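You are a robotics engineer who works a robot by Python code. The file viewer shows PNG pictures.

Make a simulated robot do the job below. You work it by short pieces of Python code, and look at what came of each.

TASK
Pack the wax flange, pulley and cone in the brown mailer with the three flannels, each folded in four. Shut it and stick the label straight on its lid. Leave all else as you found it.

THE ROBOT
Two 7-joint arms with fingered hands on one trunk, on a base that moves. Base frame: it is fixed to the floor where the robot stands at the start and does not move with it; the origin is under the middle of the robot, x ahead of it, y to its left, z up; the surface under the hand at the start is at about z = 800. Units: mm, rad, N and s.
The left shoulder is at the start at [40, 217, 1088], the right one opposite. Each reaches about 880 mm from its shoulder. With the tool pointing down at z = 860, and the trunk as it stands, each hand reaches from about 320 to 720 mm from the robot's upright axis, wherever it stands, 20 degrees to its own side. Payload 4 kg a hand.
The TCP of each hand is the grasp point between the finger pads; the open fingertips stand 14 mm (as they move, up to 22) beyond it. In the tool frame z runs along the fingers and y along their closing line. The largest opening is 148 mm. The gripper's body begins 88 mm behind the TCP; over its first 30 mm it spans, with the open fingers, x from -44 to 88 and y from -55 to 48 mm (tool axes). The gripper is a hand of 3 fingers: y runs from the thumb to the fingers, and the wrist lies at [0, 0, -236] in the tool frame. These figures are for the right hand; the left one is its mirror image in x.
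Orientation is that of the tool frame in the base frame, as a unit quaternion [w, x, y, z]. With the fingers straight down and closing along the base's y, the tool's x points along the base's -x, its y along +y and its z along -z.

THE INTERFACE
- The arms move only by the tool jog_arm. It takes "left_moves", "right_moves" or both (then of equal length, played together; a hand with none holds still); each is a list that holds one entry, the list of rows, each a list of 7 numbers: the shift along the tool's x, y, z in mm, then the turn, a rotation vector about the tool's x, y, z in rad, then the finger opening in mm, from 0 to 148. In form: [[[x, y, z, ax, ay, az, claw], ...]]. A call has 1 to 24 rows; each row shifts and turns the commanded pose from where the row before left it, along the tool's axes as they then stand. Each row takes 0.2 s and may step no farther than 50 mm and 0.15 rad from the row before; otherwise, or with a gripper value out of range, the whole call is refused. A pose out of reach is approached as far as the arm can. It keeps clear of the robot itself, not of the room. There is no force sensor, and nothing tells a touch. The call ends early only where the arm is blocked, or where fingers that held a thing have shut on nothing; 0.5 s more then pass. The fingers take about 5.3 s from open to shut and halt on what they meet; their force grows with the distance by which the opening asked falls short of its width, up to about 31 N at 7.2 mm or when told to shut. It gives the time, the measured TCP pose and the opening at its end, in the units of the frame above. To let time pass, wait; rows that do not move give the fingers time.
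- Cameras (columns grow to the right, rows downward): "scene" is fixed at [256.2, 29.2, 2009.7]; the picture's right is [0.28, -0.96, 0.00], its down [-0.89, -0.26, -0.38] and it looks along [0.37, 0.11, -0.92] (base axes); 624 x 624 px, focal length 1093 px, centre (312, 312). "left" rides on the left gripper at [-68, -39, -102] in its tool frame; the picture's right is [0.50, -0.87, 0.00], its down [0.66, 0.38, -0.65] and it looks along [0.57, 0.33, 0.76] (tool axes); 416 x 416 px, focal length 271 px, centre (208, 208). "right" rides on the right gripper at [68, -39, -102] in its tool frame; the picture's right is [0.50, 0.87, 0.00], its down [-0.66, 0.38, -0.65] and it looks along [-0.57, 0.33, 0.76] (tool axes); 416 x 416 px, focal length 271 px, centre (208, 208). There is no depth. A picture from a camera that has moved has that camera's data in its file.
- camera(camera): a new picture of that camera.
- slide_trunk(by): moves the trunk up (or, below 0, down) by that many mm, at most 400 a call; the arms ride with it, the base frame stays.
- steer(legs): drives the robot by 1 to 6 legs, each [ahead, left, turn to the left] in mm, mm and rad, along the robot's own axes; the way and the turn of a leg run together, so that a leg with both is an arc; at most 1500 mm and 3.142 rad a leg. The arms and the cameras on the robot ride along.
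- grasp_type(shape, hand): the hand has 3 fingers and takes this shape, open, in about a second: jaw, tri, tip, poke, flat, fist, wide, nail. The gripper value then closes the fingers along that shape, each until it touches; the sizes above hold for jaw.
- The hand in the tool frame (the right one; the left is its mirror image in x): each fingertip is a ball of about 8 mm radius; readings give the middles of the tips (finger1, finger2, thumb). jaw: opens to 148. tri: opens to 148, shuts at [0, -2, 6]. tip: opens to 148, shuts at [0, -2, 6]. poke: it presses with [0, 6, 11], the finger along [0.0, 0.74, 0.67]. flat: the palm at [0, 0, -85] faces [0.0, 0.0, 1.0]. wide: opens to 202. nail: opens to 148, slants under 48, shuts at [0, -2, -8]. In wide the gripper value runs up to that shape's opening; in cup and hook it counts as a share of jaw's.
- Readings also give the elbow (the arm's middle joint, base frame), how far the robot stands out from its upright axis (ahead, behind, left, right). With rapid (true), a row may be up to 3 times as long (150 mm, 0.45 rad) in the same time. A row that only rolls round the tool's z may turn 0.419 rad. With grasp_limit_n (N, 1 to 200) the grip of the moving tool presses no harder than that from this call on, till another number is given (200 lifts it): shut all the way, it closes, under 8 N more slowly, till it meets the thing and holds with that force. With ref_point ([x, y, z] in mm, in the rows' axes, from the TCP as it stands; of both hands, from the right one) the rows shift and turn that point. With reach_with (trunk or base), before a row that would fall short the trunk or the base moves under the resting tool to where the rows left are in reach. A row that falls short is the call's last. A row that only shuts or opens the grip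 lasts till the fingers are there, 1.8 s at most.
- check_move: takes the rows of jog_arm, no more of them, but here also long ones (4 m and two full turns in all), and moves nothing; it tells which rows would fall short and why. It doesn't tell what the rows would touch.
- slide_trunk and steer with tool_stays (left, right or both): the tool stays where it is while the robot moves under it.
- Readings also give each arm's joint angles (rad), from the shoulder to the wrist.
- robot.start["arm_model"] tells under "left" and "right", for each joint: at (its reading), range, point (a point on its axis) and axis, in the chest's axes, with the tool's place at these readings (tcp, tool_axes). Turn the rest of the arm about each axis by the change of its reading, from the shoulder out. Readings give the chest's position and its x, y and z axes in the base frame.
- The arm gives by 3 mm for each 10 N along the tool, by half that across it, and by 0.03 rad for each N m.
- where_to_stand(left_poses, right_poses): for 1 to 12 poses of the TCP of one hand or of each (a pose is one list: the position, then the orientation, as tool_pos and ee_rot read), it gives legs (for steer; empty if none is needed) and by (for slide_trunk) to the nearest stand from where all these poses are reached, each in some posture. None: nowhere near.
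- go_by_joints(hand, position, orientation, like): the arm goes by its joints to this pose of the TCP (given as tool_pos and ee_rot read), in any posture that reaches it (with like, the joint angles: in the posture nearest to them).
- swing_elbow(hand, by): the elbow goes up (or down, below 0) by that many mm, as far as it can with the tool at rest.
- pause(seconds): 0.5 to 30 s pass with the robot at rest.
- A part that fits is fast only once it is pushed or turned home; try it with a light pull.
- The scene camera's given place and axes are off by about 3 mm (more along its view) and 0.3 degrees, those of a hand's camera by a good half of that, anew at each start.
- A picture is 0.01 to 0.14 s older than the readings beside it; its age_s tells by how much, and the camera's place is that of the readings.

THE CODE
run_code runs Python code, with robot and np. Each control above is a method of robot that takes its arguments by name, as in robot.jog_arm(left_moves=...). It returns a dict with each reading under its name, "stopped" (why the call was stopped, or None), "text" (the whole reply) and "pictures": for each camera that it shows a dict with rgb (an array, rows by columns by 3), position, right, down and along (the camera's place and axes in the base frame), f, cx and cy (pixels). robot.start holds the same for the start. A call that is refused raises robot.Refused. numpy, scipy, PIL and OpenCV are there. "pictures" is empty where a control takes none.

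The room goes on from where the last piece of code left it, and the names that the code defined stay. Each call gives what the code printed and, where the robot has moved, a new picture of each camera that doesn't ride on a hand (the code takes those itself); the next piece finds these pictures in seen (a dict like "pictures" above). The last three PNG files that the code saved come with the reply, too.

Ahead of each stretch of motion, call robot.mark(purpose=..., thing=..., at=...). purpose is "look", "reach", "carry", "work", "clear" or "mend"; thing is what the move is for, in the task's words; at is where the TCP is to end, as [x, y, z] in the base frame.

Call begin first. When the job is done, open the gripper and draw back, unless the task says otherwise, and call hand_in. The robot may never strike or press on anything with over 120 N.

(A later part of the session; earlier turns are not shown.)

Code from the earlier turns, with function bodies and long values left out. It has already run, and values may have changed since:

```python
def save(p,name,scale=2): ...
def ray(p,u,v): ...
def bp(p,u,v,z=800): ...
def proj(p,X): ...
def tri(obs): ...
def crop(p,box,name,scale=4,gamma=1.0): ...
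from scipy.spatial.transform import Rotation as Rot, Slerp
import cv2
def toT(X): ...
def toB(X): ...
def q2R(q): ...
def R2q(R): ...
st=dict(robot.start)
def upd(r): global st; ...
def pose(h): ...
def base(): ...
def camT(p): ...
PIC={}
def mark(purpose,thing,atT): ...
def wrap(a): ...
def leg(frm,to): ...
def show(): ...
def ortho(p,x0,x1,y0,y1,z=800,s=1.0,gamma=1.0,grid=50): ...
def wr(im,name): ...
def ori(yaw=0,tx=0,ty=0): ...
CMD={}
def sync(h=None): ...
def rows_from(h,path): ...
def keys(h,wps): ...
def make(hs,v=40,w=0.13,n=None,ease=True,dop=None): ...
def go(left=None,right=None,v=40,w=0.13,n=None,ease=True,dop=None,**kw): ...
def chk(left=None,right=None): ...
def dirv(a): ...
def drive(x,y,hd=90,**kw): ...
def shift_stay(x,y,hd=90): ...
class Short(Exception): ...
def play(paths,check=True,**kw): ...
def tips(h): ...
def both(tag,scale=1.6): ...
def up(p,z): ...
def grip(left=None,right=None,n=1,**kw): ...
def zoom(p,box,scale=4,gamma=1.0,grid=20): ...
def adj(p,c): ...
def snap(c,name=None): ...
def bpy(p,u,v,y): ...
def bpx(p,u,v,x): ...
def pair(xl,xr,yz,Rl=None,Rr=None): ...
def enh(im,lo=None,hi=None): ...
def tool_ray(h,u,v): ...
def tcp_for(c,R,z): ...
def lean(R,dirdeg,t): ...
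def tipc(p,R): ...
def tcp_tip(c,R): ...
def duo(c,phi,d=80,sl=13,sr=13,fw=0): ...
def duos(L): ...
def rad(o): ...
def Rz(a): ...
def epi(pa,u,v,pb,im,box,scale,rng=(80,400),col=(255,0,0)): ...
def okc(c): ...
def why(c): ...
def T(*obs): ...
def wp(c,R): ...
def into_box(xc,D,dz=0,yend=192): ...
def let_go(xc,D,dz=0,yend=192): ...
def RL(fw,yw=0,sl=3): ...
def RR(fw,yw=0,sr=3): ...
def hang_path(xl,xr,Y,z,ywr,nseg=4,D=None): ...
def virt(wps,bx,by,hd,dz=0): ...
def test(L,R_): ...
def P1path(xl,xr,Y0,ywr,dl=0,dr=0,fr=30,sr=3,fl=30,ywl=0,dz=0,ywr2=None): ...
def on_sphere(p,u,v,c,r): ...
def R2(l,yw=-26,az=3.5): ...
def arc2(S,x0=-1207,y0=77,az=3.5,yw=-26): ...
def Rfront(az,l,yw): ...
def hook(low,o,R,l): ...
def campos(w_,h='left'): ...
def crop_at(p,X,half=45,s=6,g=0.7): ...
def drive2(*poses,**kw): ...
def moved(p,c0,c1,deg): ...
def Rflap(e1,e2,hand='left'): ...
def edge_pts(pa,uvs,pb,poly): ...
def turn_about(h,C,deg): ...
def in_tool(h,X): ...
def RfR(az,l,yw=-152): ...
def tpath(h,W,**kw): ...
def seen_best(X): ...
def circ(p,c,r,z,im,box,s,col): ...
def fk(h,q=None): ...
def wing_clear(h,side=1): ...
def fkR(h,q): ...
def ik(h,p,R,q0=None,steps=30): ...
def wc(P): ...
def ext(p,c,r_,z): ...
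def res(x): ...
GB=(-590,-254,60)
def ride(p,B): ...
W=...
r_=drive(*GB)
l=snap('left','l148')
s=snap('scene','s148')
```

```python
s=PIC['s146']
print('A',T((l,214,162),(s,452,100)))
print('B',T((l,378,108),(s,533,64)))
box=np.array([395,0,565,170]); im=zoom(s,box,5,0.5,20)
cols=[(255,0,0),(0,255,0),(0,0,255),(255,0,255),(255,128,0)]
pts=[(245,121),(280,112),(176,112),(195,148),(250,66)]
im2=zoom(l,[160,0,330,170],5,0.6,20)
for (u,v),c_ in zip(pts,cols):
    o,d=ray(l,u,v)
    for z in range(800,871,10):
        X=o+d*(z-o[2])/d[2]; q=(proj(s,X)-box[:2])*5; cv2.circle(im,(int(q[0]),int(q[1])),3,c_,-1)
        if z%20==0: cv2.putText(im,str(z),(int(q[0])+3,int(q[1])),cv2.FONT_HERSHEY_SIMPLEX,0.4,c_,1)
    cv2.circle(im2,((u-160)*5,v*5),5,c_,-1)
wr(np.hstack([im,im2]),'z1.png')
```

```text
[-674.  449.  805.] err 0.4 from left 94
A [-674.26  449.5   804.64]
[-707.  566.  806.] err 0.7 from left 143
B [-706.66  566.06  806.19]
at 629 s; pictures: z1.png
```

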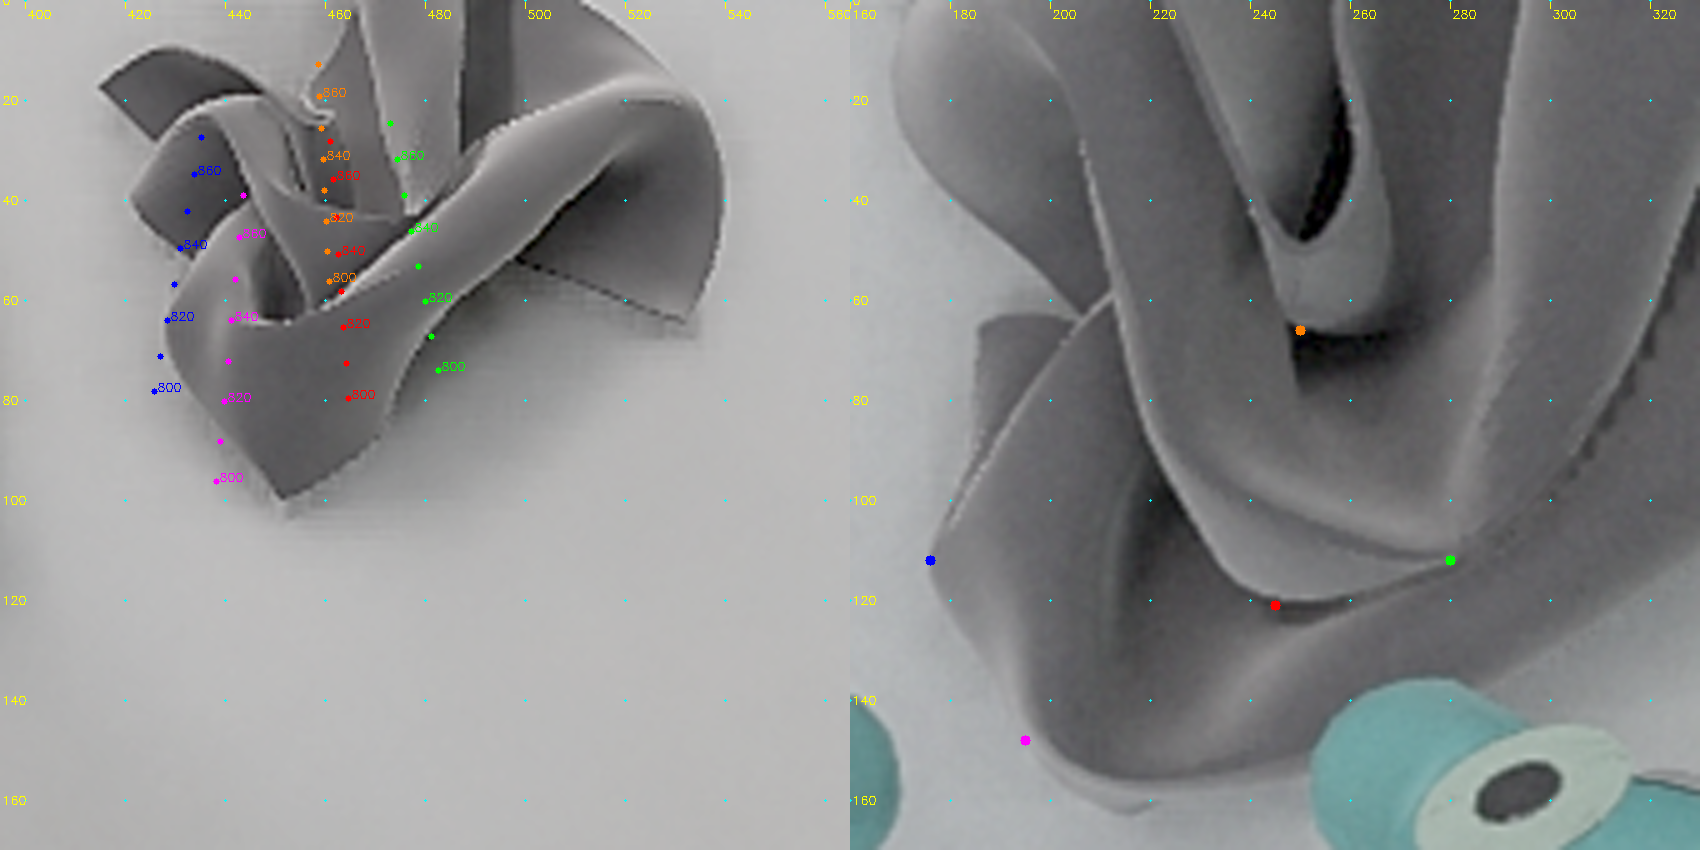

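```python
print('ridge',T((l,215,155),(s,452,65)),T((l,195,148),(s,441,64)),T((l,245,121),(s,463,58)),'pocket',T((l,224,108),(s,451,54)))
Rg=ori(88)
print(test([wp((-703,451,870),Rg)+(32,),wp((-703,451,824),Rg)+(32,),wp((-720,440,950),Rg)+(0,),wp((-850,380,1080),ori(70))+(0,)],None))
go(left=[wp((-704,451,872),ori(78))+(34,),wp((-703,451,858),Rg)+(32,)],v=20,w=0.14)
l=snap('left','l149'); im=zoom(l,[100,40,320,260],4,0.6,20)
tp=tips('left'); print(np.round(tp,1))
for t_ in tp: circ(l,t_[:2],8,828,im,np.array([100,40,320,260]),4,(0,255,0))
wr(im,'z1.png')
```

```text
[-702.  452.  842.] err 0.1 from left 50
[-707.  440.  840.] err 0.5 from left 52
[-717.  472.  830.] err 0.4 from left 65
[-727.  459.  830.] err 1.2 from left 64
ridge [-701.96  452.01  841.97] [-707.23  439.54  840.09] [-717.31  471.97  830.32] pocket [-726.62  459.02  829.57]
(True, [])
left at [-700.4  451.   864.1] err [0.6 0.1 0.1] rot err [-0.001, 0.002, -0.002] open 30.6
[[-689.2  430.1  858.5]
 [-688.5  472.   858.3]
 [-724.   452.   858.5]]
at 631 s; pictures: scene, z1.png
```

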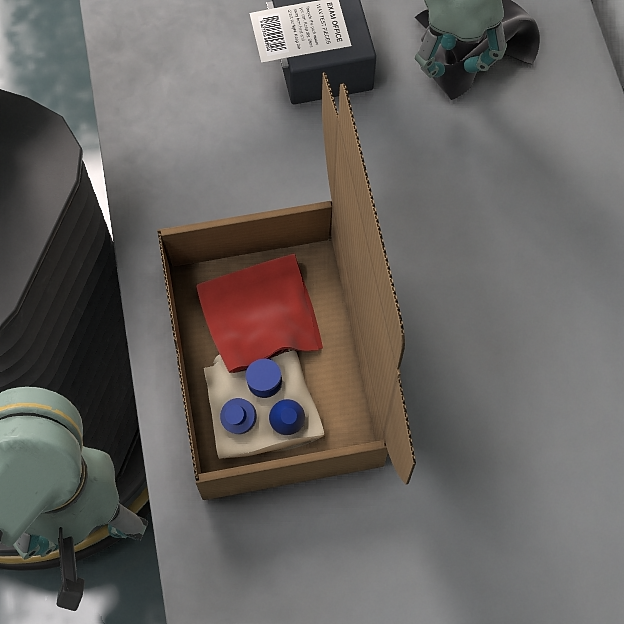

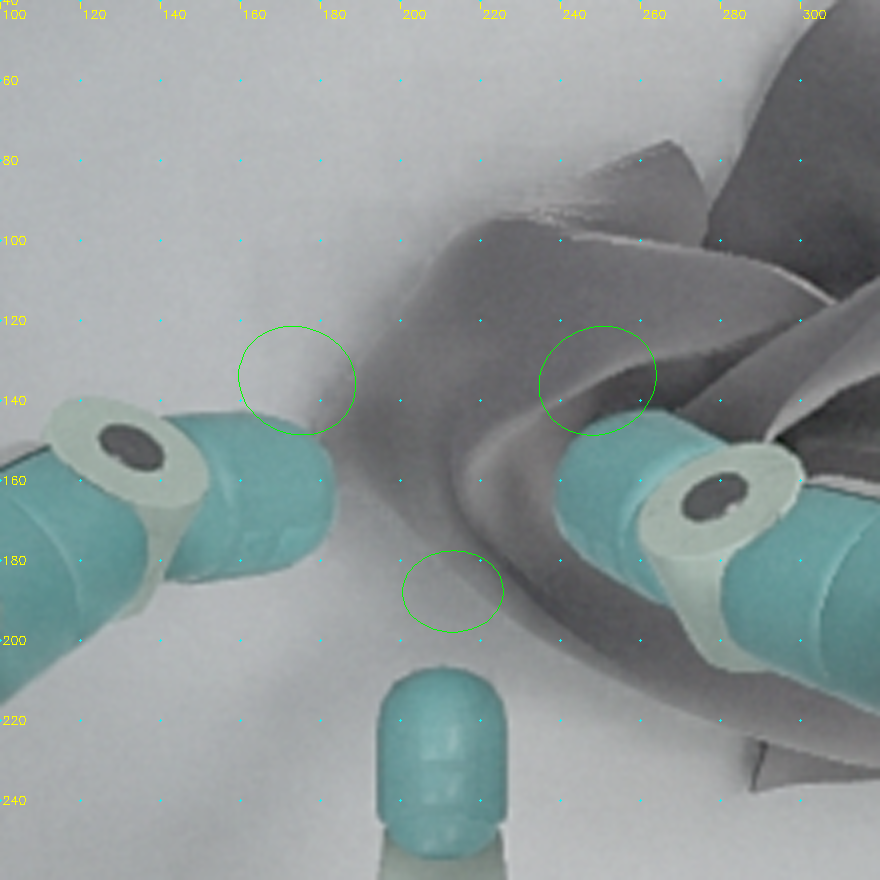

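```python
go(left=[wp((-702,454,822),Rg)+(32,)],v=14)
grip(left=0,grasp_limit_n=12)
print(np.round(tips('left'),1))
l=snap('left','l150')
mark('carry','grey flannel',(-850,380,1080))
go(left=[wp((-708,455,880),Rg)+(0,)],v=14)
l2=snap('left','l151'); print(np.round(tips('left'),1))
wr(np.hstack([zoom(l,[100,40,320,260],3.6,0.6,20),zoom(l2,[100,40,320,260],3.6,0.6,20)]),'z1.png')
```

```text
left at [-699.3  454.5  828.2] err [0.7 0.6 0.2] rot err [-0.001, 0.002, -0.003] open 30.6
left at [-699.3  454.1  828.4] err [0.7 0.1 0.4] rot err [0.002, 0.001, -0.003] open 0.0
[[-693.2  445.   820. ]
 [-693.4  463.4  820.9]
 [-707.   454.3  820.2]]
left at [-705.4  454.8  886. ] err [ 0.6 -0.1  0. ] rot err [0.002, 0.001, -0.002] open 0.0
[[-699.3  445.8  877.6]
 [-699.5  464.2  878.5]
 [-713.1  455.   877.8]]
at 636 s; pictures: scene, z1.png
```

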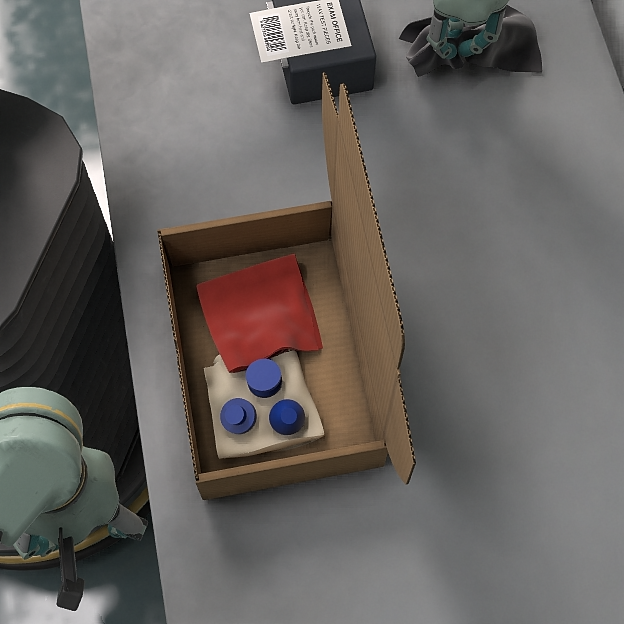

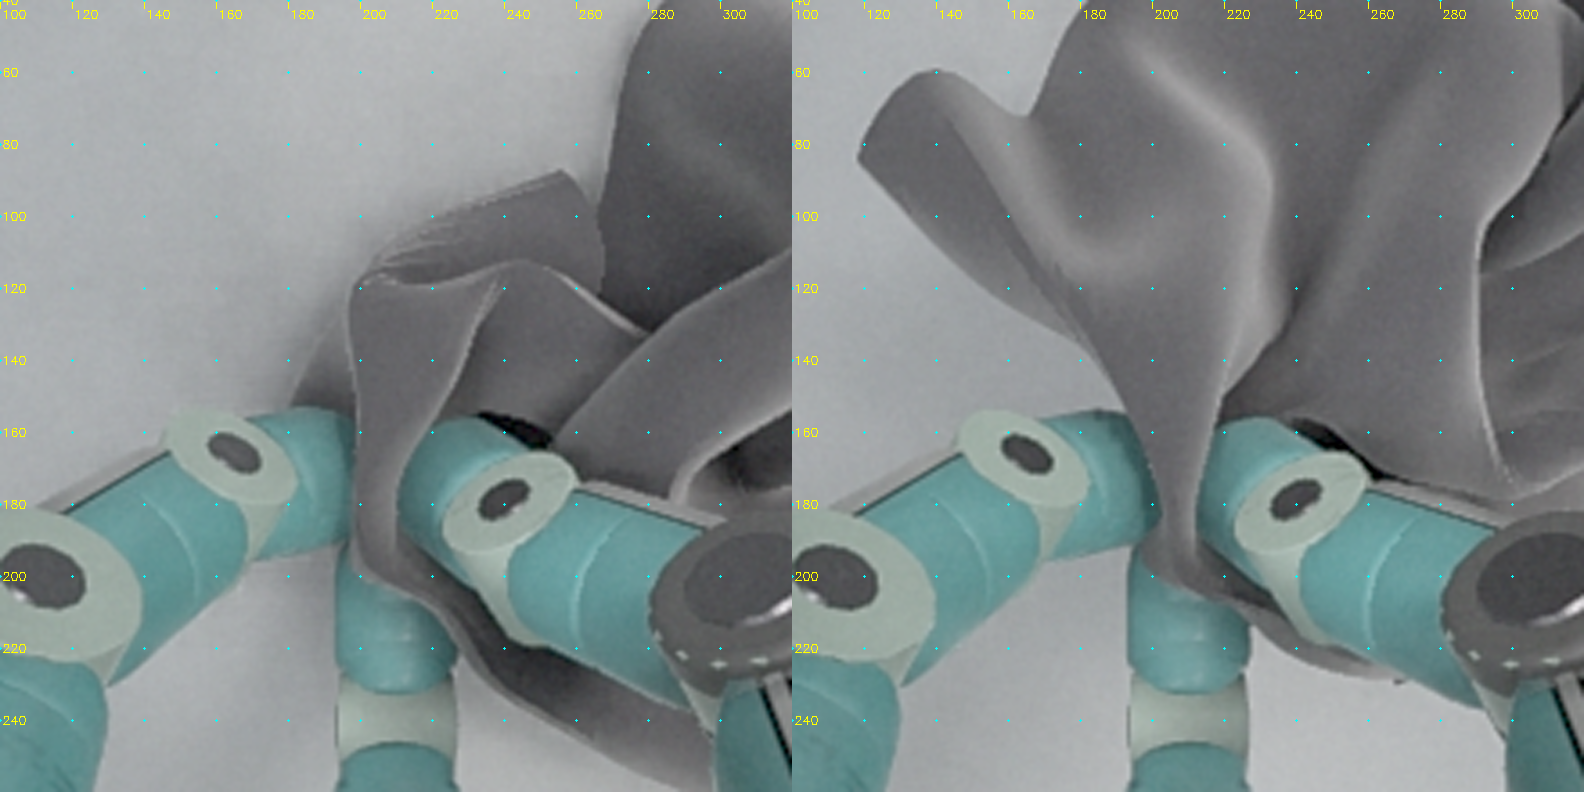

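```python
show()
for nm in ['RLh','RRh','Rh','Rhold','RA','RB','Rc']:
    if nm in globals(): print(nm,np.round(globals()[nm],2) if hasattr(globals()[nm],'shape') else '')
for k in list(PIC)[-120:]:
    p=PIC[k]
    if k[0] in 'lr': print(k,np.round(p['position']).astype(int).tolist(),np.round(p['along'],1).tolist(),end=' | ')
```

```text
t 635.7 base [-594. -254.] 60.2 chest z 1086.6
left [-705.4  454.8  886. ] y [ 1.   -0.04 -0.  ] z [-0.  0. -1.] open 0.0 jaw q [1.545, 0.923, -1.388, 1.201, 2.222, -2.121, -0.089] elb [-881.  236. 1087.]
right [-185.   -46.1  975.7] y [-0.51 -0.86  0.  ] z [-0.01 -0.   -1.  ] open 43.6 jaw q [1.901, 0.972, -1.538, 2.154, -1.977, 2.126, 0.497] elb [ -34. -279. 1163.]
Rc [[ 0.87 -0.5   0.  ]
 [-0.5  -0.87  0.  ]
 [ 0.    0.   -1.  ]]
l87 [-1178, 280, 1030] [0.4, 0.7, -0.5] | r87 [-883, 283, 1011] [-0.5, 0.7, -0.5] | l88 [-1272, 269, 1019] [0.8, 0.4, -0.4] | r88 [-911, 400, 983] [-0.6, -0.1, -0.8] | l89 [-1271, 269, 1019] [0.8, 0.4, -0.4] | r89 [-919, 403, 918] [-0.6, -0.1, -0.8] | l90 [-1310, 245, 1006] [0.9, 0.2, -0.2] | r90 [-931, 385, 1047] [-0.6, -0.1, -0.8] | l91 [-1281, 226, 967] [1.0, -0.1, 0.2] | r91 [-901, 265, 1272] [-0.6, 0.0, -0.8] | l92 [-1259, 35, 959] [1.0, -0.0, 0.3] | r92 [-989, 13, 1268] [-0.2, 0.7, -0.7] | l93 [-1278, 72, 953] [0.9, -0.1, 0.3] | r93 [-912, 94, 1277] [-0.7, 0.0, -0.7] | l94 [-1205, 75, 934] [0.9, 0.0, 0.4] | r94 [-912, 94, 1277] [-0.7, 0.0, -0.7] | l95 [-1163, 64, 898] [0.7, 0.1, 0.7] | r95 [-954, 14, 1277] [-0.5, 0.4, -0.7] | l96 [-1137, 89, 903] [0.7, 0.1, 0.7] | r96 [-954, 15, 1277] [-0.5, 0.4, -0.7] | l97 [-1129, 95, 908] [0.7, 0.1, 0.7] | l98 [-1129, 95, 908] [0.7, 0.1, 0.7] | r98 [-954, 15, 1277] [-0.5, 0.4, -0.7] | l99 [-1157, 89, 1277] [0.6, -0.2, -0.8] | r99 [-814, 94, 1136] [-0.9, -0.2, -0.3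] | l100 [-1157, 89, 1277] [0.6, -0.2, -0.8] | r100 [-772, 58, 954] [-0.9, -0.1, 0.3] | l101 [-1163, 18, 1267] [0.6, 0.4, -0.7] | r101 [-779, 27, 959] [-0.9, 0.1, 0.3] | l102 [-1164, 18, 1266] [0.6, 0.4, -0.7] | r102 [-861, 45, 1018] [-1.0, 0.0, 0.1] | l103 [-1164, 18, 1266] [0.6, 0.4, -0.7] | r103 [-861, 45, 1018] [-1.0, 0.0, 0.1] | l104 [-1163, 18, 1266] [0.6, 0.4, -0.7] | r104 [-893, 52, 989] [-1.0, 0.0, 0.1] | l105 [-1163, 18, 1266] [0.6, 0.4, -0.7] | r105 [-893, 52, 989] [-1.0, 0.0, 0.1] | l106 [-1164, 18, 1266] [0.6, 0.4, -0.7] | r106 [-897, 57, 984] [-1.0, 0.0, 0.1] | l107 [-1287, 80, 1174] [0.6, -0.3, -0.7] | r107 [-936, 81, 1172] [-0.6, -0.3, -0.7] | l108 [-1287, 80, 1174] [0.6, -0.3, -0.7] | r108 [-936, 81, 1172] [-0.6, -0.3, -0.7] | l109 [-1286, 229, 1010] [0.6, -0.3, -0.8] | r109 [-925, 231, 1008] [-0.6, -0.3, -0.8] | l110 [-1288, 81, 939] [0.6, 0.0, -0.8] | r110 [-929, 64, 933] [-0.6, 0.1, -0.8] | l111 [-1356, 146, 959] [0.8, -0.5, -0.5] | r111 [-912, 75, 990] [-0.7, 0.1, -0.7] | l112 [-1387, 187, 779] [0.8, -0.6, 0.2] | r112 [-755, 23, 1035] [-0.8, 0.2, -0.6] | l113 [-1317, 185, 794] [0.8, -0.6, 0.2] | r113 [-754, 23, 1035] [-0.8, 0.2, -0.6] | l114 [-1330, 186, 793] [0.8, -0.6, 0.2] | r114 [-754, 23, 1035] [-0.8, 0.2, -0.6] | l115 [-1000, 174, 946] [-0.1, -0.6, -0.8] | r115 [-645, -7, 1035] [-0.8, 0.2, -0.6] | l116 [-995, 174, 935] [-0.1, -0.6, -0.8] | r116 [-645, -7, 1035] [-0.8, 0.2, -0.6] | l117 [-1051, 148, 1011] [0.3, -0.5, -0.8] | r117 [-645, -7, 1035] [-0.8, 0.2, -0.6] | l118 [-1099, 109, 920] [0.4, -0.5, -0.8] | r118 [-645, -7, 1035] [-0.8, 0.2, -0.6] | l119 [-1115, -197, 784] [0.6, 0.8, 0.2] | r119 [-603, -190, 1035] [-0.8, 0.2, -0.6] | l120 [-1116, -123, 793] [0.6, 0.8, 0.2] | r120 [-603, -191, 1035] [-0.8, 0.2, -0.6] | l121 [-1016, -125, 1078] [-0.7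, 0.6, -0.4] | r121 [-603, -190, 1035] [-0.8, 0.2, -0.6] | l122 [-295, 90, 1079] [-0.7, 0.6, -0.4] | r122 [120, 31, 1035] [-0.8, 0.2, -0.6] | l123 [-301, 93, 910] [-0.7, 0.6, -0.5] | r123 [119, 31, 1035] [-0.8, 0.2, -0.6] | l124 [-476, 31, 1091] [0.2, 0.6, -0.7] | r124 [120, 31, 1035] [-0.8, 0.2, -0.6] | r125 [-24, 85, 956] [-0.7, -0.0, -0.8] | r126 [-54, 99, 1021] [-0.7, -0.0, -0.8] | r127 [-217, 165, 935] [-0.7, 0.0, -0.8] | l128 [-652, 53, 1067] [0.4, 0.5, -0.7] | r128 [-198, 154, 1037] [-0.7, 0.0, -0.8] | l129 [-688, -42, 1067] [0.1, 0.7, -0.7] | r129 [88, 370, 978] [-0.8, -0.3, -0.5] | r130 [-101, 396, 954] [-0.8, -0.3, -0.5] | r131 [-197, 395, 929] [-0.8, -0.3, -0.5] | r132 [-229, 385, 913] [-0.7, -0.3, -0.6] | r133 [-102, 402, 980] [-0.7, -0.3, -0.6] | l134 [-748, -74, 1062] [0.5, 0.5, -0.8] | r134 [-102, 402, 980] [-0.7, -0.3, -0.6] | r135 [-237, 381, 942] [-0.7, -0.2, -0.7] | r136 [-237, 383, 919] [-0.7, -0.2, -0.7] | r137 [-237, 383, 918] [-0.7, -0.2, -0.7] | r138 [-237, 382, 932] [-0.7, -0.2, -0.7] | l139 [-795, 123, 1045] [0.7, 0.0, -0.7] | r139 [9, 277, 992] [-0.5, -0.4, -0.8] | l140 [-731, 300, 981] [0.7, -0.0, -0.7] | r140 [-236, 161, 1021] [-0.5, -0.4, -0.8] | l141 [-711, 298, 942] [0.7, 0.0, -0.7] | r141 [-241, 155, 953] [-0.5, -0.4, -0.8] | l142 [-711, 297, 915] [0.7, 0.0, -0.7] | r142 [-241, 155, 942] [-0.5, -0.4, -0.8] | l143 [-711, 297, 914] [0.7, 0.0, -0.7] | r143 [-241, 155, 941] [-0.5, -0.4, -0.8] | l144 [-388, 86, 1009] [0.4, 0.5, -0.8] | r144 [-18, 147, 1076] [-0.6, -0.3, -0.8] | l145 [-391, 88, 936] [0.4, 0.5, -0.8] | l146 [-485, 84, 1063] [0.6, 0.3, -0.8] | r146 [-18, 147, 1076] [-0.6, -0.3, -0.8] | l147 [-818, 197, 1063] [0.7, -0.1, -0.8] | r147 [-109, -46, 1077] [-0.7, 0.0, -0.8] | l148 [-789, 458, 993] [0.7, -0.1, -0.8] | l149 [-741, 383, 966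] [0.3, 0.6, -0.8] | l150 [-739, 386, 931] [0.3, 0.6, -0.8] | l151 [-746, 387, 989] [0.3, 0.6, -0.8] |
at 636 s; pictures: none, as the robot has not moved
```

```python
b=base(); B0=(b[0],b[1],np.degrees(b[2]))
W1=[wp((-740,465,940),ori(86))+(0,),wp((-830,470,1005),ori(82))+(0,)]
W2=[wp((-830,470,1165),ori(82))+(0,),wp((-960,400,1170),ori(75))+(0,),wp((-1050,230,1172),ori(66))+(0,),wp((-1105,70,1172),ori(60))+(0,)]
print(test(W1,None))
print(test(W1+virt(W2,*B0,dz=160),None))
FB=(-1060,-425,90)
for f in (0.33,0.66,1.0):
    Bm=tuple(np.array(B0)+(np.array(FB)-np.array(B0))*f)
    print(f,test(W1+virt(W2,*B0,dz=160)+virt(W2[-1:],*Bm,dz=160),None))
```

```text
(True, [])
(False, [('left ', 'row 5, 6 (row 5: joint 1, 5, 6 at its end (1 is at the shoulder); shor')])
0.33 (False, [('left ', 'row 5, 6, 7 (row 5: joint 1, 5, 6 at its end (1 is at the shoulder); s')])
0.66 (False, [('left ', 'row 5, 6, 7 (row 5: joint 1, 5, 6 at its end (1 is at the shoulder); s')])
1.0 (False, [('left ', 'row 5, 6, 7 (row 5: joint 1, 5, 6 at its end (1 is at the shoulder); s')])
at 636 s; pictures: scene
```

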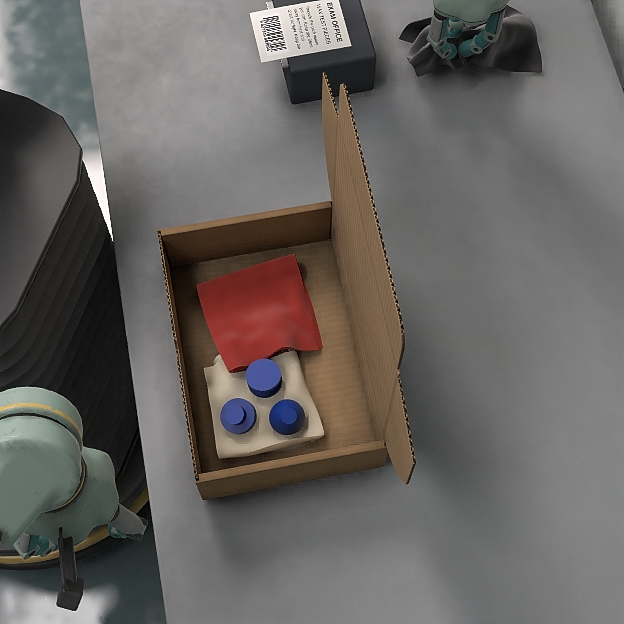

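```python
print({k:v for k,v in st.items() if 'trunk' in k.lower()})
for dz in (160,220,280):
  for e in [(-1000,250),(-1040,170),(-1080,120)]:
    W1=[wp((-740,465,min(940,1165-dz)),ori(86))+(0,),wp((-830,470,1165-dz),ori(82))+(0,)]
    W2=[wp((-830,470,1165),ori(82))+(0,),wp((-950,400,1170),ori(75))+(0,),wp((e[0],e[1],1172),ori(66))+(0,)]
    A=W1+virt(W2,*B0,dz=dz)
    for f in (0.33,0.66,1.0):
        Bm=tuple(np.array(B0)+(np.array(FB)-np.array(B0))*f); A=A+virt(W2[-1:],*Bm,dz=dz)
    print(dz,e,test(A,None))
```

```text
{'trunk travel left (down, up)': [-257.0, 248.0]}
160 (-1000, 250) (False, [('left ', 'row 5, 6, 8 (row 5: joint 1, 5 at its end (1 is at the shoulder); shor')])
160 (-1040, 170) (False, [('left ', 'row 5, 6 (row 5: joint 5, 6 at its end (1 is at the shoulder); short b')])
160 (-1080, 120) (False, [('left ', 'row 5, 6, 7 (row 5: joint 5, 6 at its end (1 is at the shoulder); shor')])
220 (-1000, 250) (False, [('left ', 'row 8 (row 8: the arm is stretched; short by 92.0 mm and 0.07 rad; no ')])
220 (-1040, 170) (True, [])
220 (-1080, 120) (True, [])
280 (-1000, 250) (False, [('left ', 'row 8 (row 8: the arm is stretched; short by 79.0 mm and 0.052 rad; no')])
280 (-1040, 170) (True, [])
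280 (-1080, 120) (True, [])
at 636 s; pictures: scene
```

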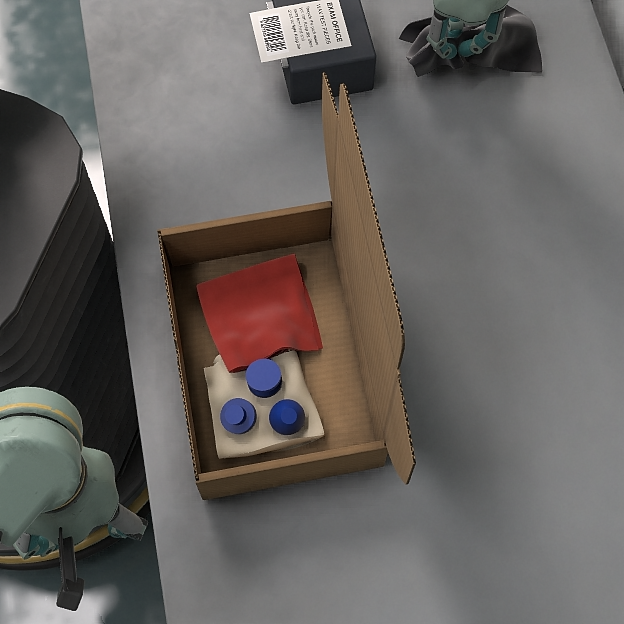

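```python
dz=220
mark('carry','grey flannel',(-1085,115,1178))
go(left=[wp((-750,466,915),ori(86))+(0,),wp((-830,470,945),ori(82))+(0,)],v=26)
r_=upd(robot.slide_trunk(by=dz)); sync(); print(r_.get('stopped')); show()
s=snap('scene','s152'); l=snap('left','l152')
wr(np.hstack([cv2.resize(np.asarray(s['rgb']).astype('uint8'),(832,832)),zoom(l,[0,0,416,416],2,0.6,0)]),'z1.png')
```

```text
left at [-827.4  470.2  950.8] err [ 0.6  0.4 -0.2] rot err [-0.004, -0.002, -0.001] open 0.0
None
t 641.4 base [-594. -254.] 60.2 chest z 1307.8
left [-828.   470.6 1169.6] y [ 0.99 -0.14  0.  ] z [ 0.   -0.01 -1.  ] open 0.0 jaw q [1.662, 1.058, -1.342, 1.033, 2.332, -2.358, -0.346] elb [-928.  215. 1334.]
right [-185.2  -45.4 1194.9] y [-0.51 -0.86  0.  ] z [-0.01 -0.   -1.  ] open 43.6 jaw q [1.895, 0.974, -1.538, 2.159, -1.979, 2.122, 0.503] elb [ -34. -279. 1383.]
at 642 s; pictures: scene, z1.png
```

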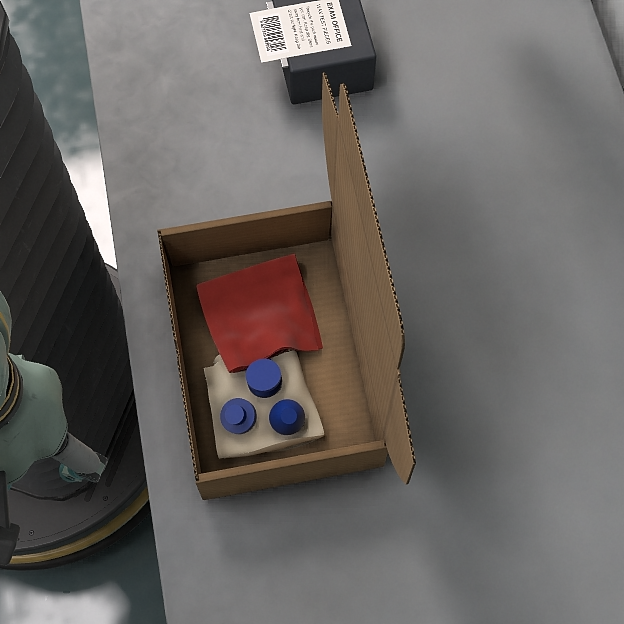

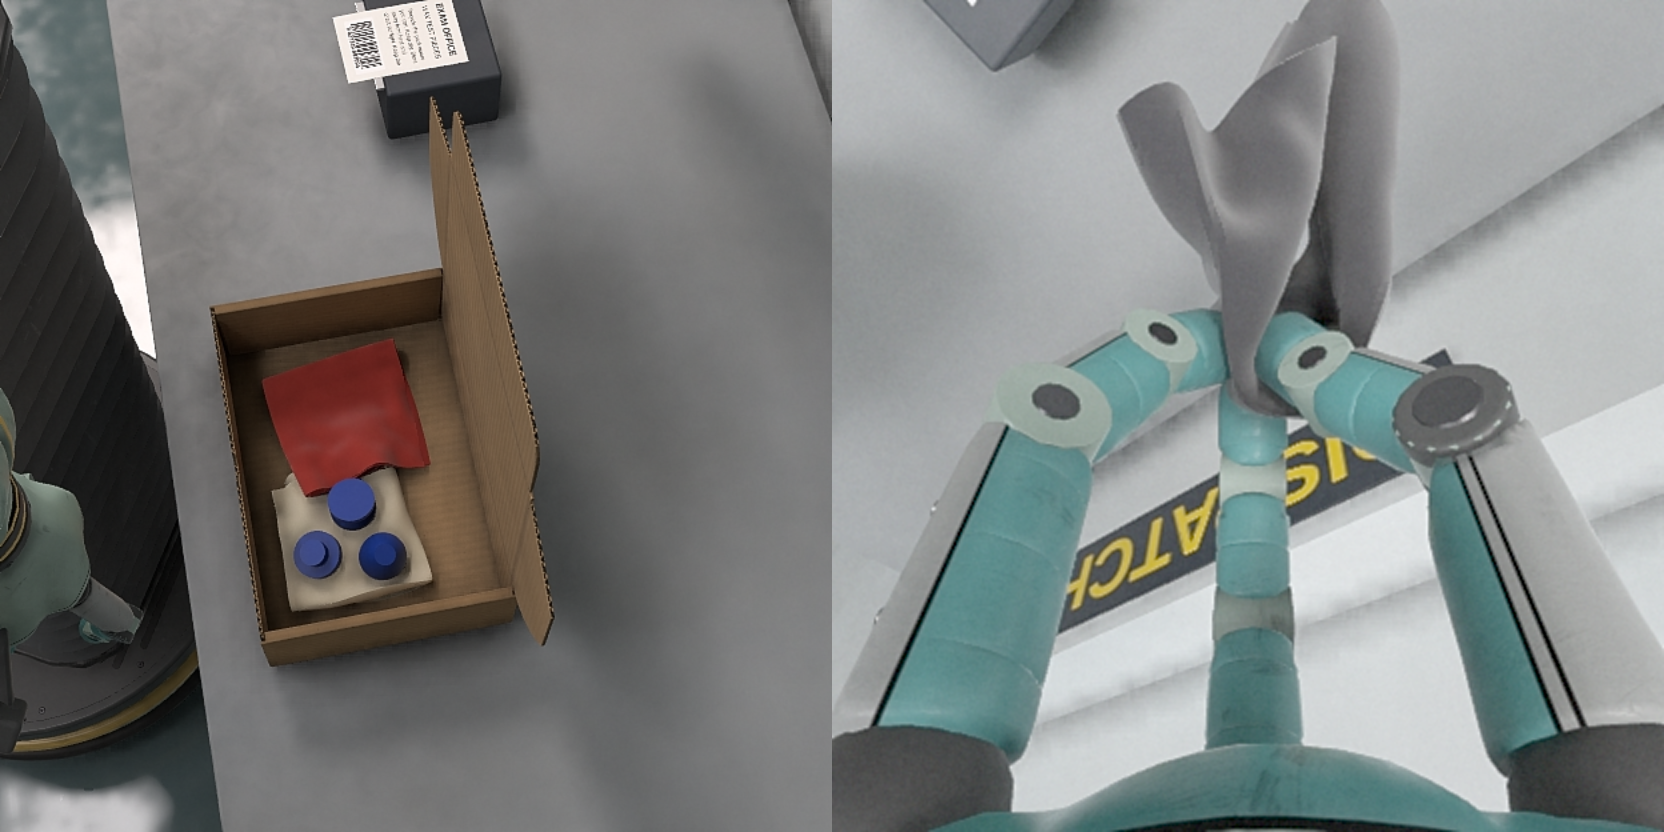

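```python
Wl=[wp((-955,400,1170),ori(75))+(0,),wp((-1035,260,1172),ori(70))+(0,),wp((-1082,118,1172),ori(66))+(0,)]
Rview=lean(ori(0),180,66)
tgt=virt([wp((-850,60,1035),Rview)+(40,)],*FB)[0]; p0,R0=CMD['right']
Wr=[(p0+(tgt[0]-p0)*f,Slerp([0,1],Rot.from_matrix([R0,tgt[1]]))([f]).as_matrix()[0],40) for f in (0.33,0.66,1)]
print(tgt[0],test(Wl,Wr))
print(test(None,Wr+virt([wp((-1060,110,900),lean(ori(0),180,90))+(40,),wp((-1060,110,980),lean(ori(0),180,90))+(40,)],*FB)))
```

```text
[-167.16   57.67 1037.44] (True, [])
(True, [])
at 642 s; pictures: scene
```

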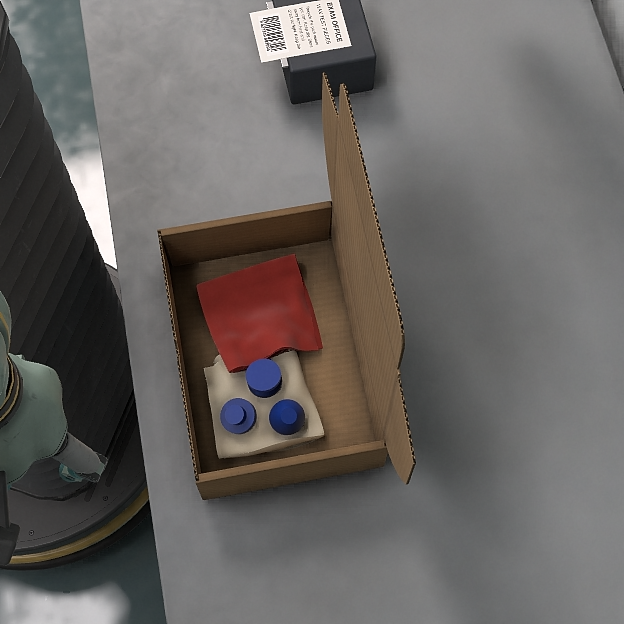

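```python
go(left=Wl,right=Wr,v=32)
r_=drive(*FB,tool_stays='left'); print(r_.get('stopped')); show()
both('153',2)
```

```text
left at [-1079.8   116.5  1177.5] err [ 0.4 -0.7 -0.5] rot err [0.008, -0.004, 0.002] open 0.0
right at [-165.7   56.7 1039.1] err [ 1.4 -1.   1.7] rot err [-0.002, -0.005, 0.003] open 40.6
None
t 650.4 base [-733. -279.] 68.3 chest z 1307.2
left [-1084.1   114.9  1178. ] y [ 0.91 -0.4  -0.  ] z [-0.    0.01 -1.  ] open 0.0 jaw q [1.204, 1.836, -0.874, 2.272, 2.635, -2.196, -0.339] elb [-1276.   -86.  1352.]
right [-349.2   91.8 1038.7] y [-0.37 -0.93 -0.  ] z [-0.85  0.34 -0.41] open 40.6 jaw q [0.969, 1.031, -1.201, 1.466, -1.038, 1.332, -0.387] elb [-173. -262. 1197.]
at 651 s; pictures: scene, hands.png
```

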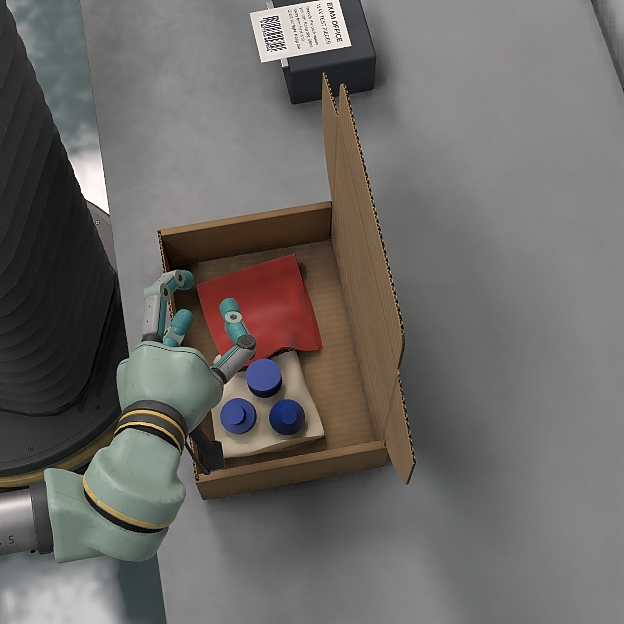

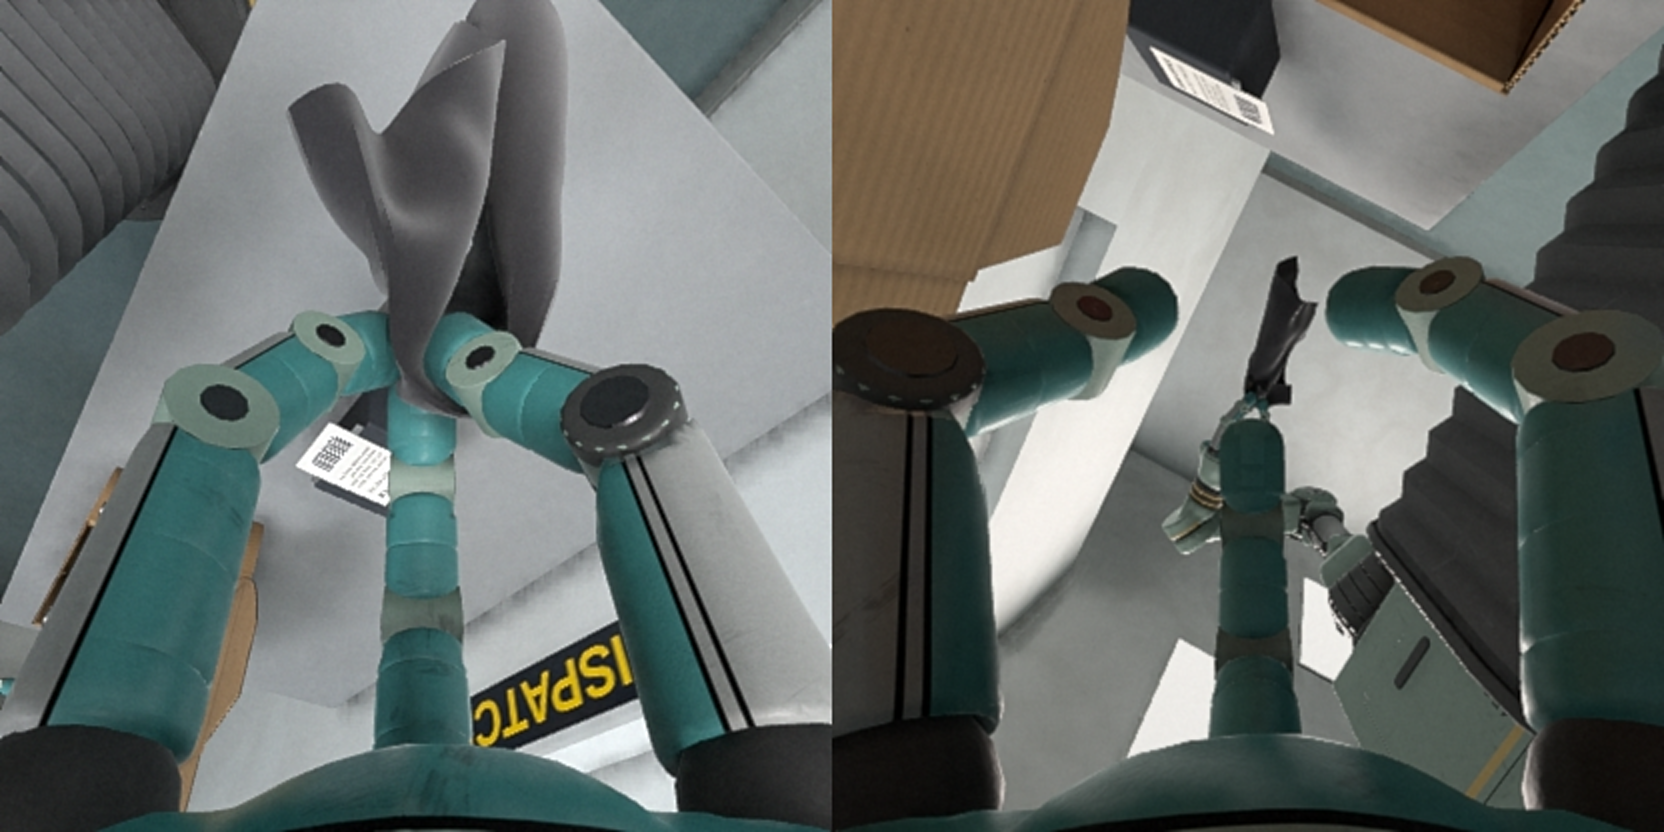

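```python
print([l_ for l_ in r_['text'].split('\n')[:3]])
r_=drive2((-800,-400,78),FB,tool_stays='left'); show()
both('154',2)
```

```text
['t: 650.4', 'left_tool_pos: [1274.1, 565.0, 1178.0]', 'left_ee_rot: [0.001, 0.727, -0.686, 0.004]']
t 661.4 base [-1058.  -421.] 89.9 chest z 1305.2
left [-1078.2   116.4  1177.3] y [ 0.91 -0.41 -0.  ] z [-0.    0.01 -1.  ] open 0.0 jaw q [1.504, 0.161, -1.075, 1.398, 2.592, -2.751, 0.389] elb [-1302.   -13.  1296.]
right [-830.8   63.7 1038.4] y [-0. -1.  0.] z [-0.91  0.   -0.41] open 40.6 jaw q [0.969, 1.04, -1.197, 1.484, -1.038, 1.323, -0.379] elb [-537. -204. 1197.]
at 662 s; pictures: scene, hands.png
```

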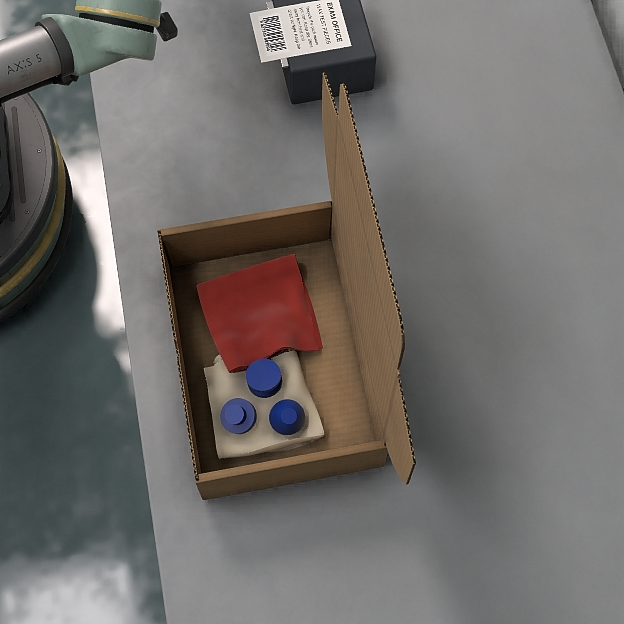

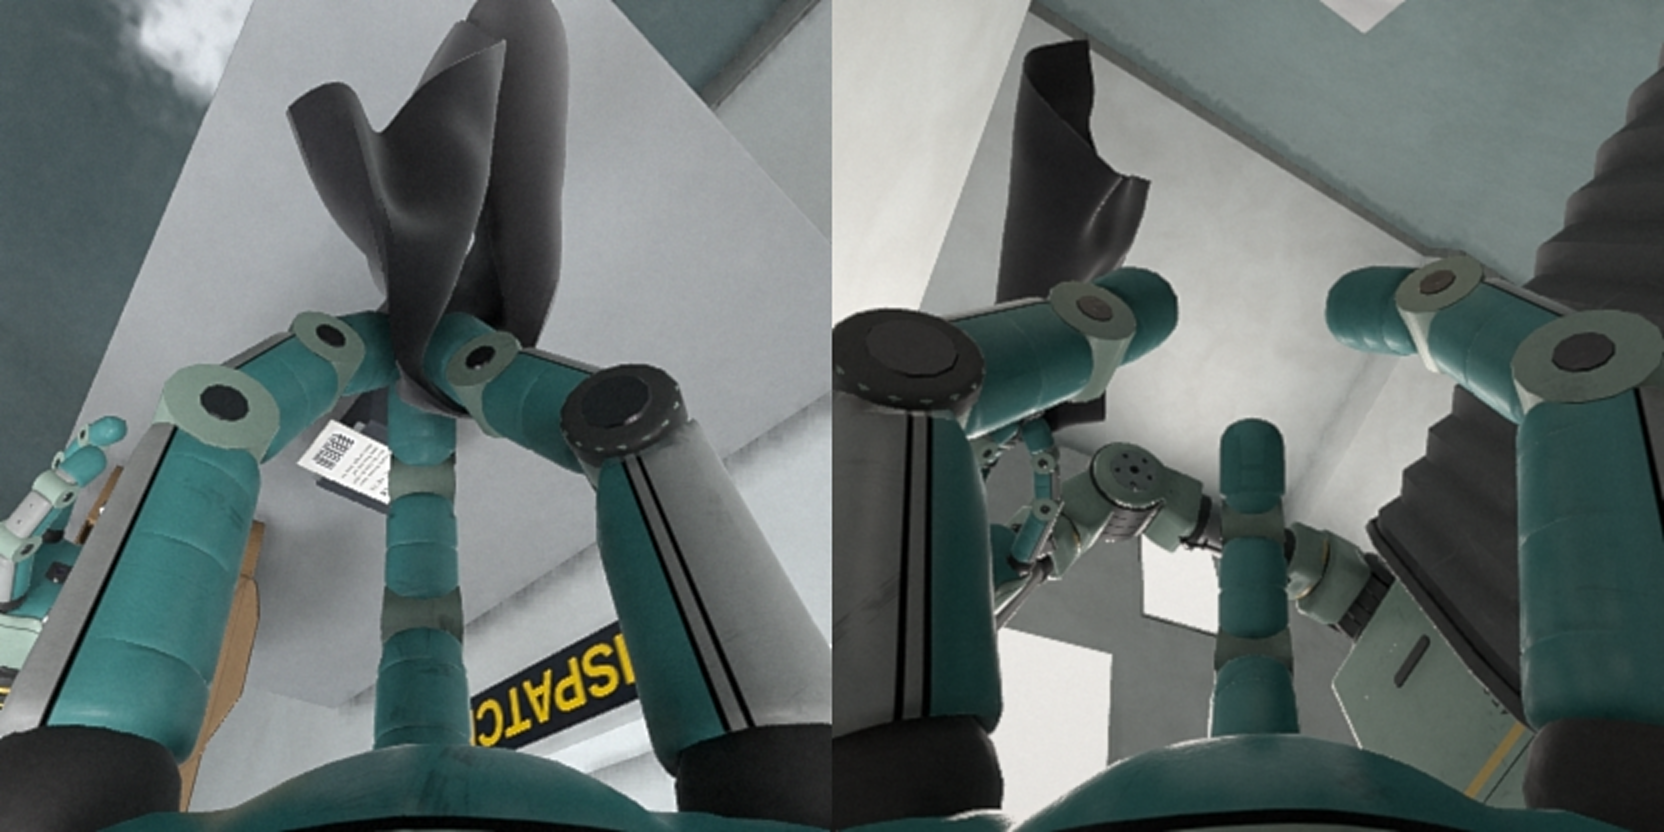

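```python
l=PIC['l154']; r=PIC['r154']
box=np.array([40,0,200,240]); im=zoom(r,box,4.4,0.45,20)
bl=np.array([130,0,300,240]); im2=zoom(l,bl,4.4,0.6,20)
pts=[(144,54),(251,20),(232,10),(172,42),(191,66)]
for (u,v),c_ in zip(pts,cols):
    epi(l,u,v,r,im,box,4.4,(100,400),c_); cv2.circle(im2,(int((u-130)*4.4),int(v*4.4)),5,c_,-1)
wr(np.hstack([im2,im]),'z1.png')
```

```text
at 662 s; pictures: z1.png
```

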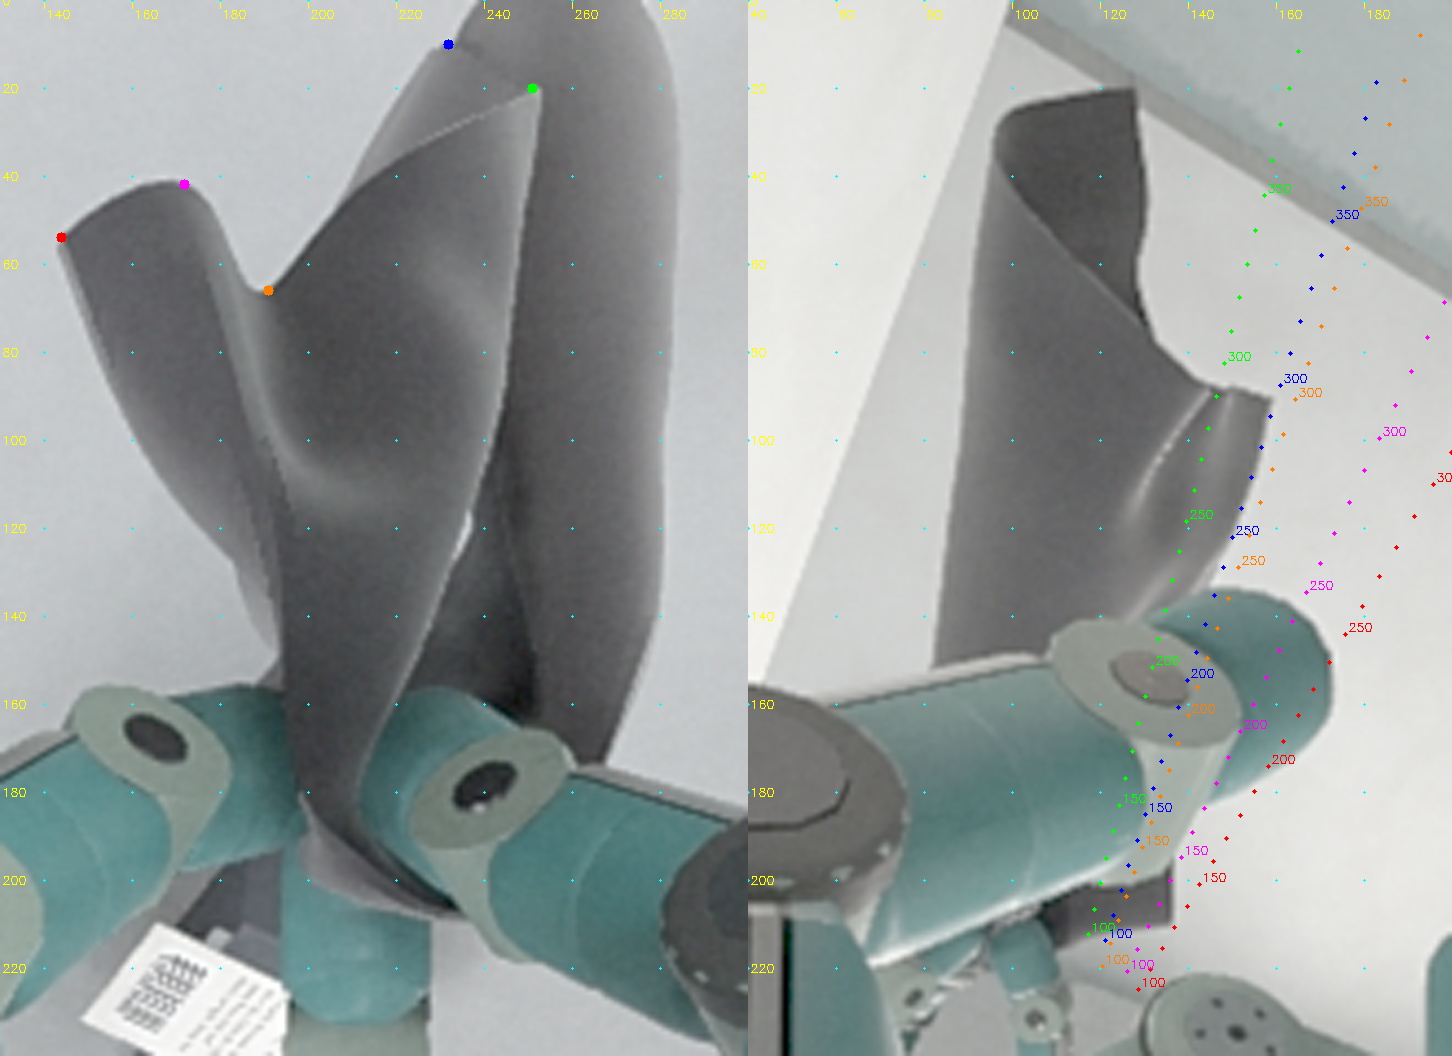

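```python
r0=PIC['r153']; c=tipc(*pose('left')); print(c)
box0=np.array([190,115,260,215]); im0=zoom(r0,box0,10,0.4,10)
im=zoom(r,np.array([70,0,180,160]),6.25,0.35,10)
wr(np.hstack([im0,im]),'z1.png')
print(T((r0,232,128.5),(r,127.5,20)),T((r0,242,152),(r,159,91)),T((l,232,10),(r,159,91)))
for t in (340,360,380,400,420):
    o,d=ray(r,127.5,20); X=o+d*t; print(t,np.round(X),round(np.linalg.norm(X-c)),np.round(proj(l,X)))
```

```text
[-1080.07   117.22  1171.31]
[-1060.   160.   946.] err 1.3 from left 237
[-1042.   102.   994.] err 0.4 from left 188
[-1133.   101.   987.] err 0.6 from left 199
[-1059.83   160.46   945.59] [-1041.58   101.93   993.68] [-1133.44   100.85   986.54]
340 [-1040.   156.   949.] 229 [217. 114.]
360 [-1059.   159.   945.] 231 [229. 102.]
380 [-1079.   162.   941.] 235 [241.  89.]
400 [-1098.   166.   937.] 240 [253.  76.]
420 [-1117.   169.   933.] 247 [266.  62.]
at 662 s; pictures: z1.png
```

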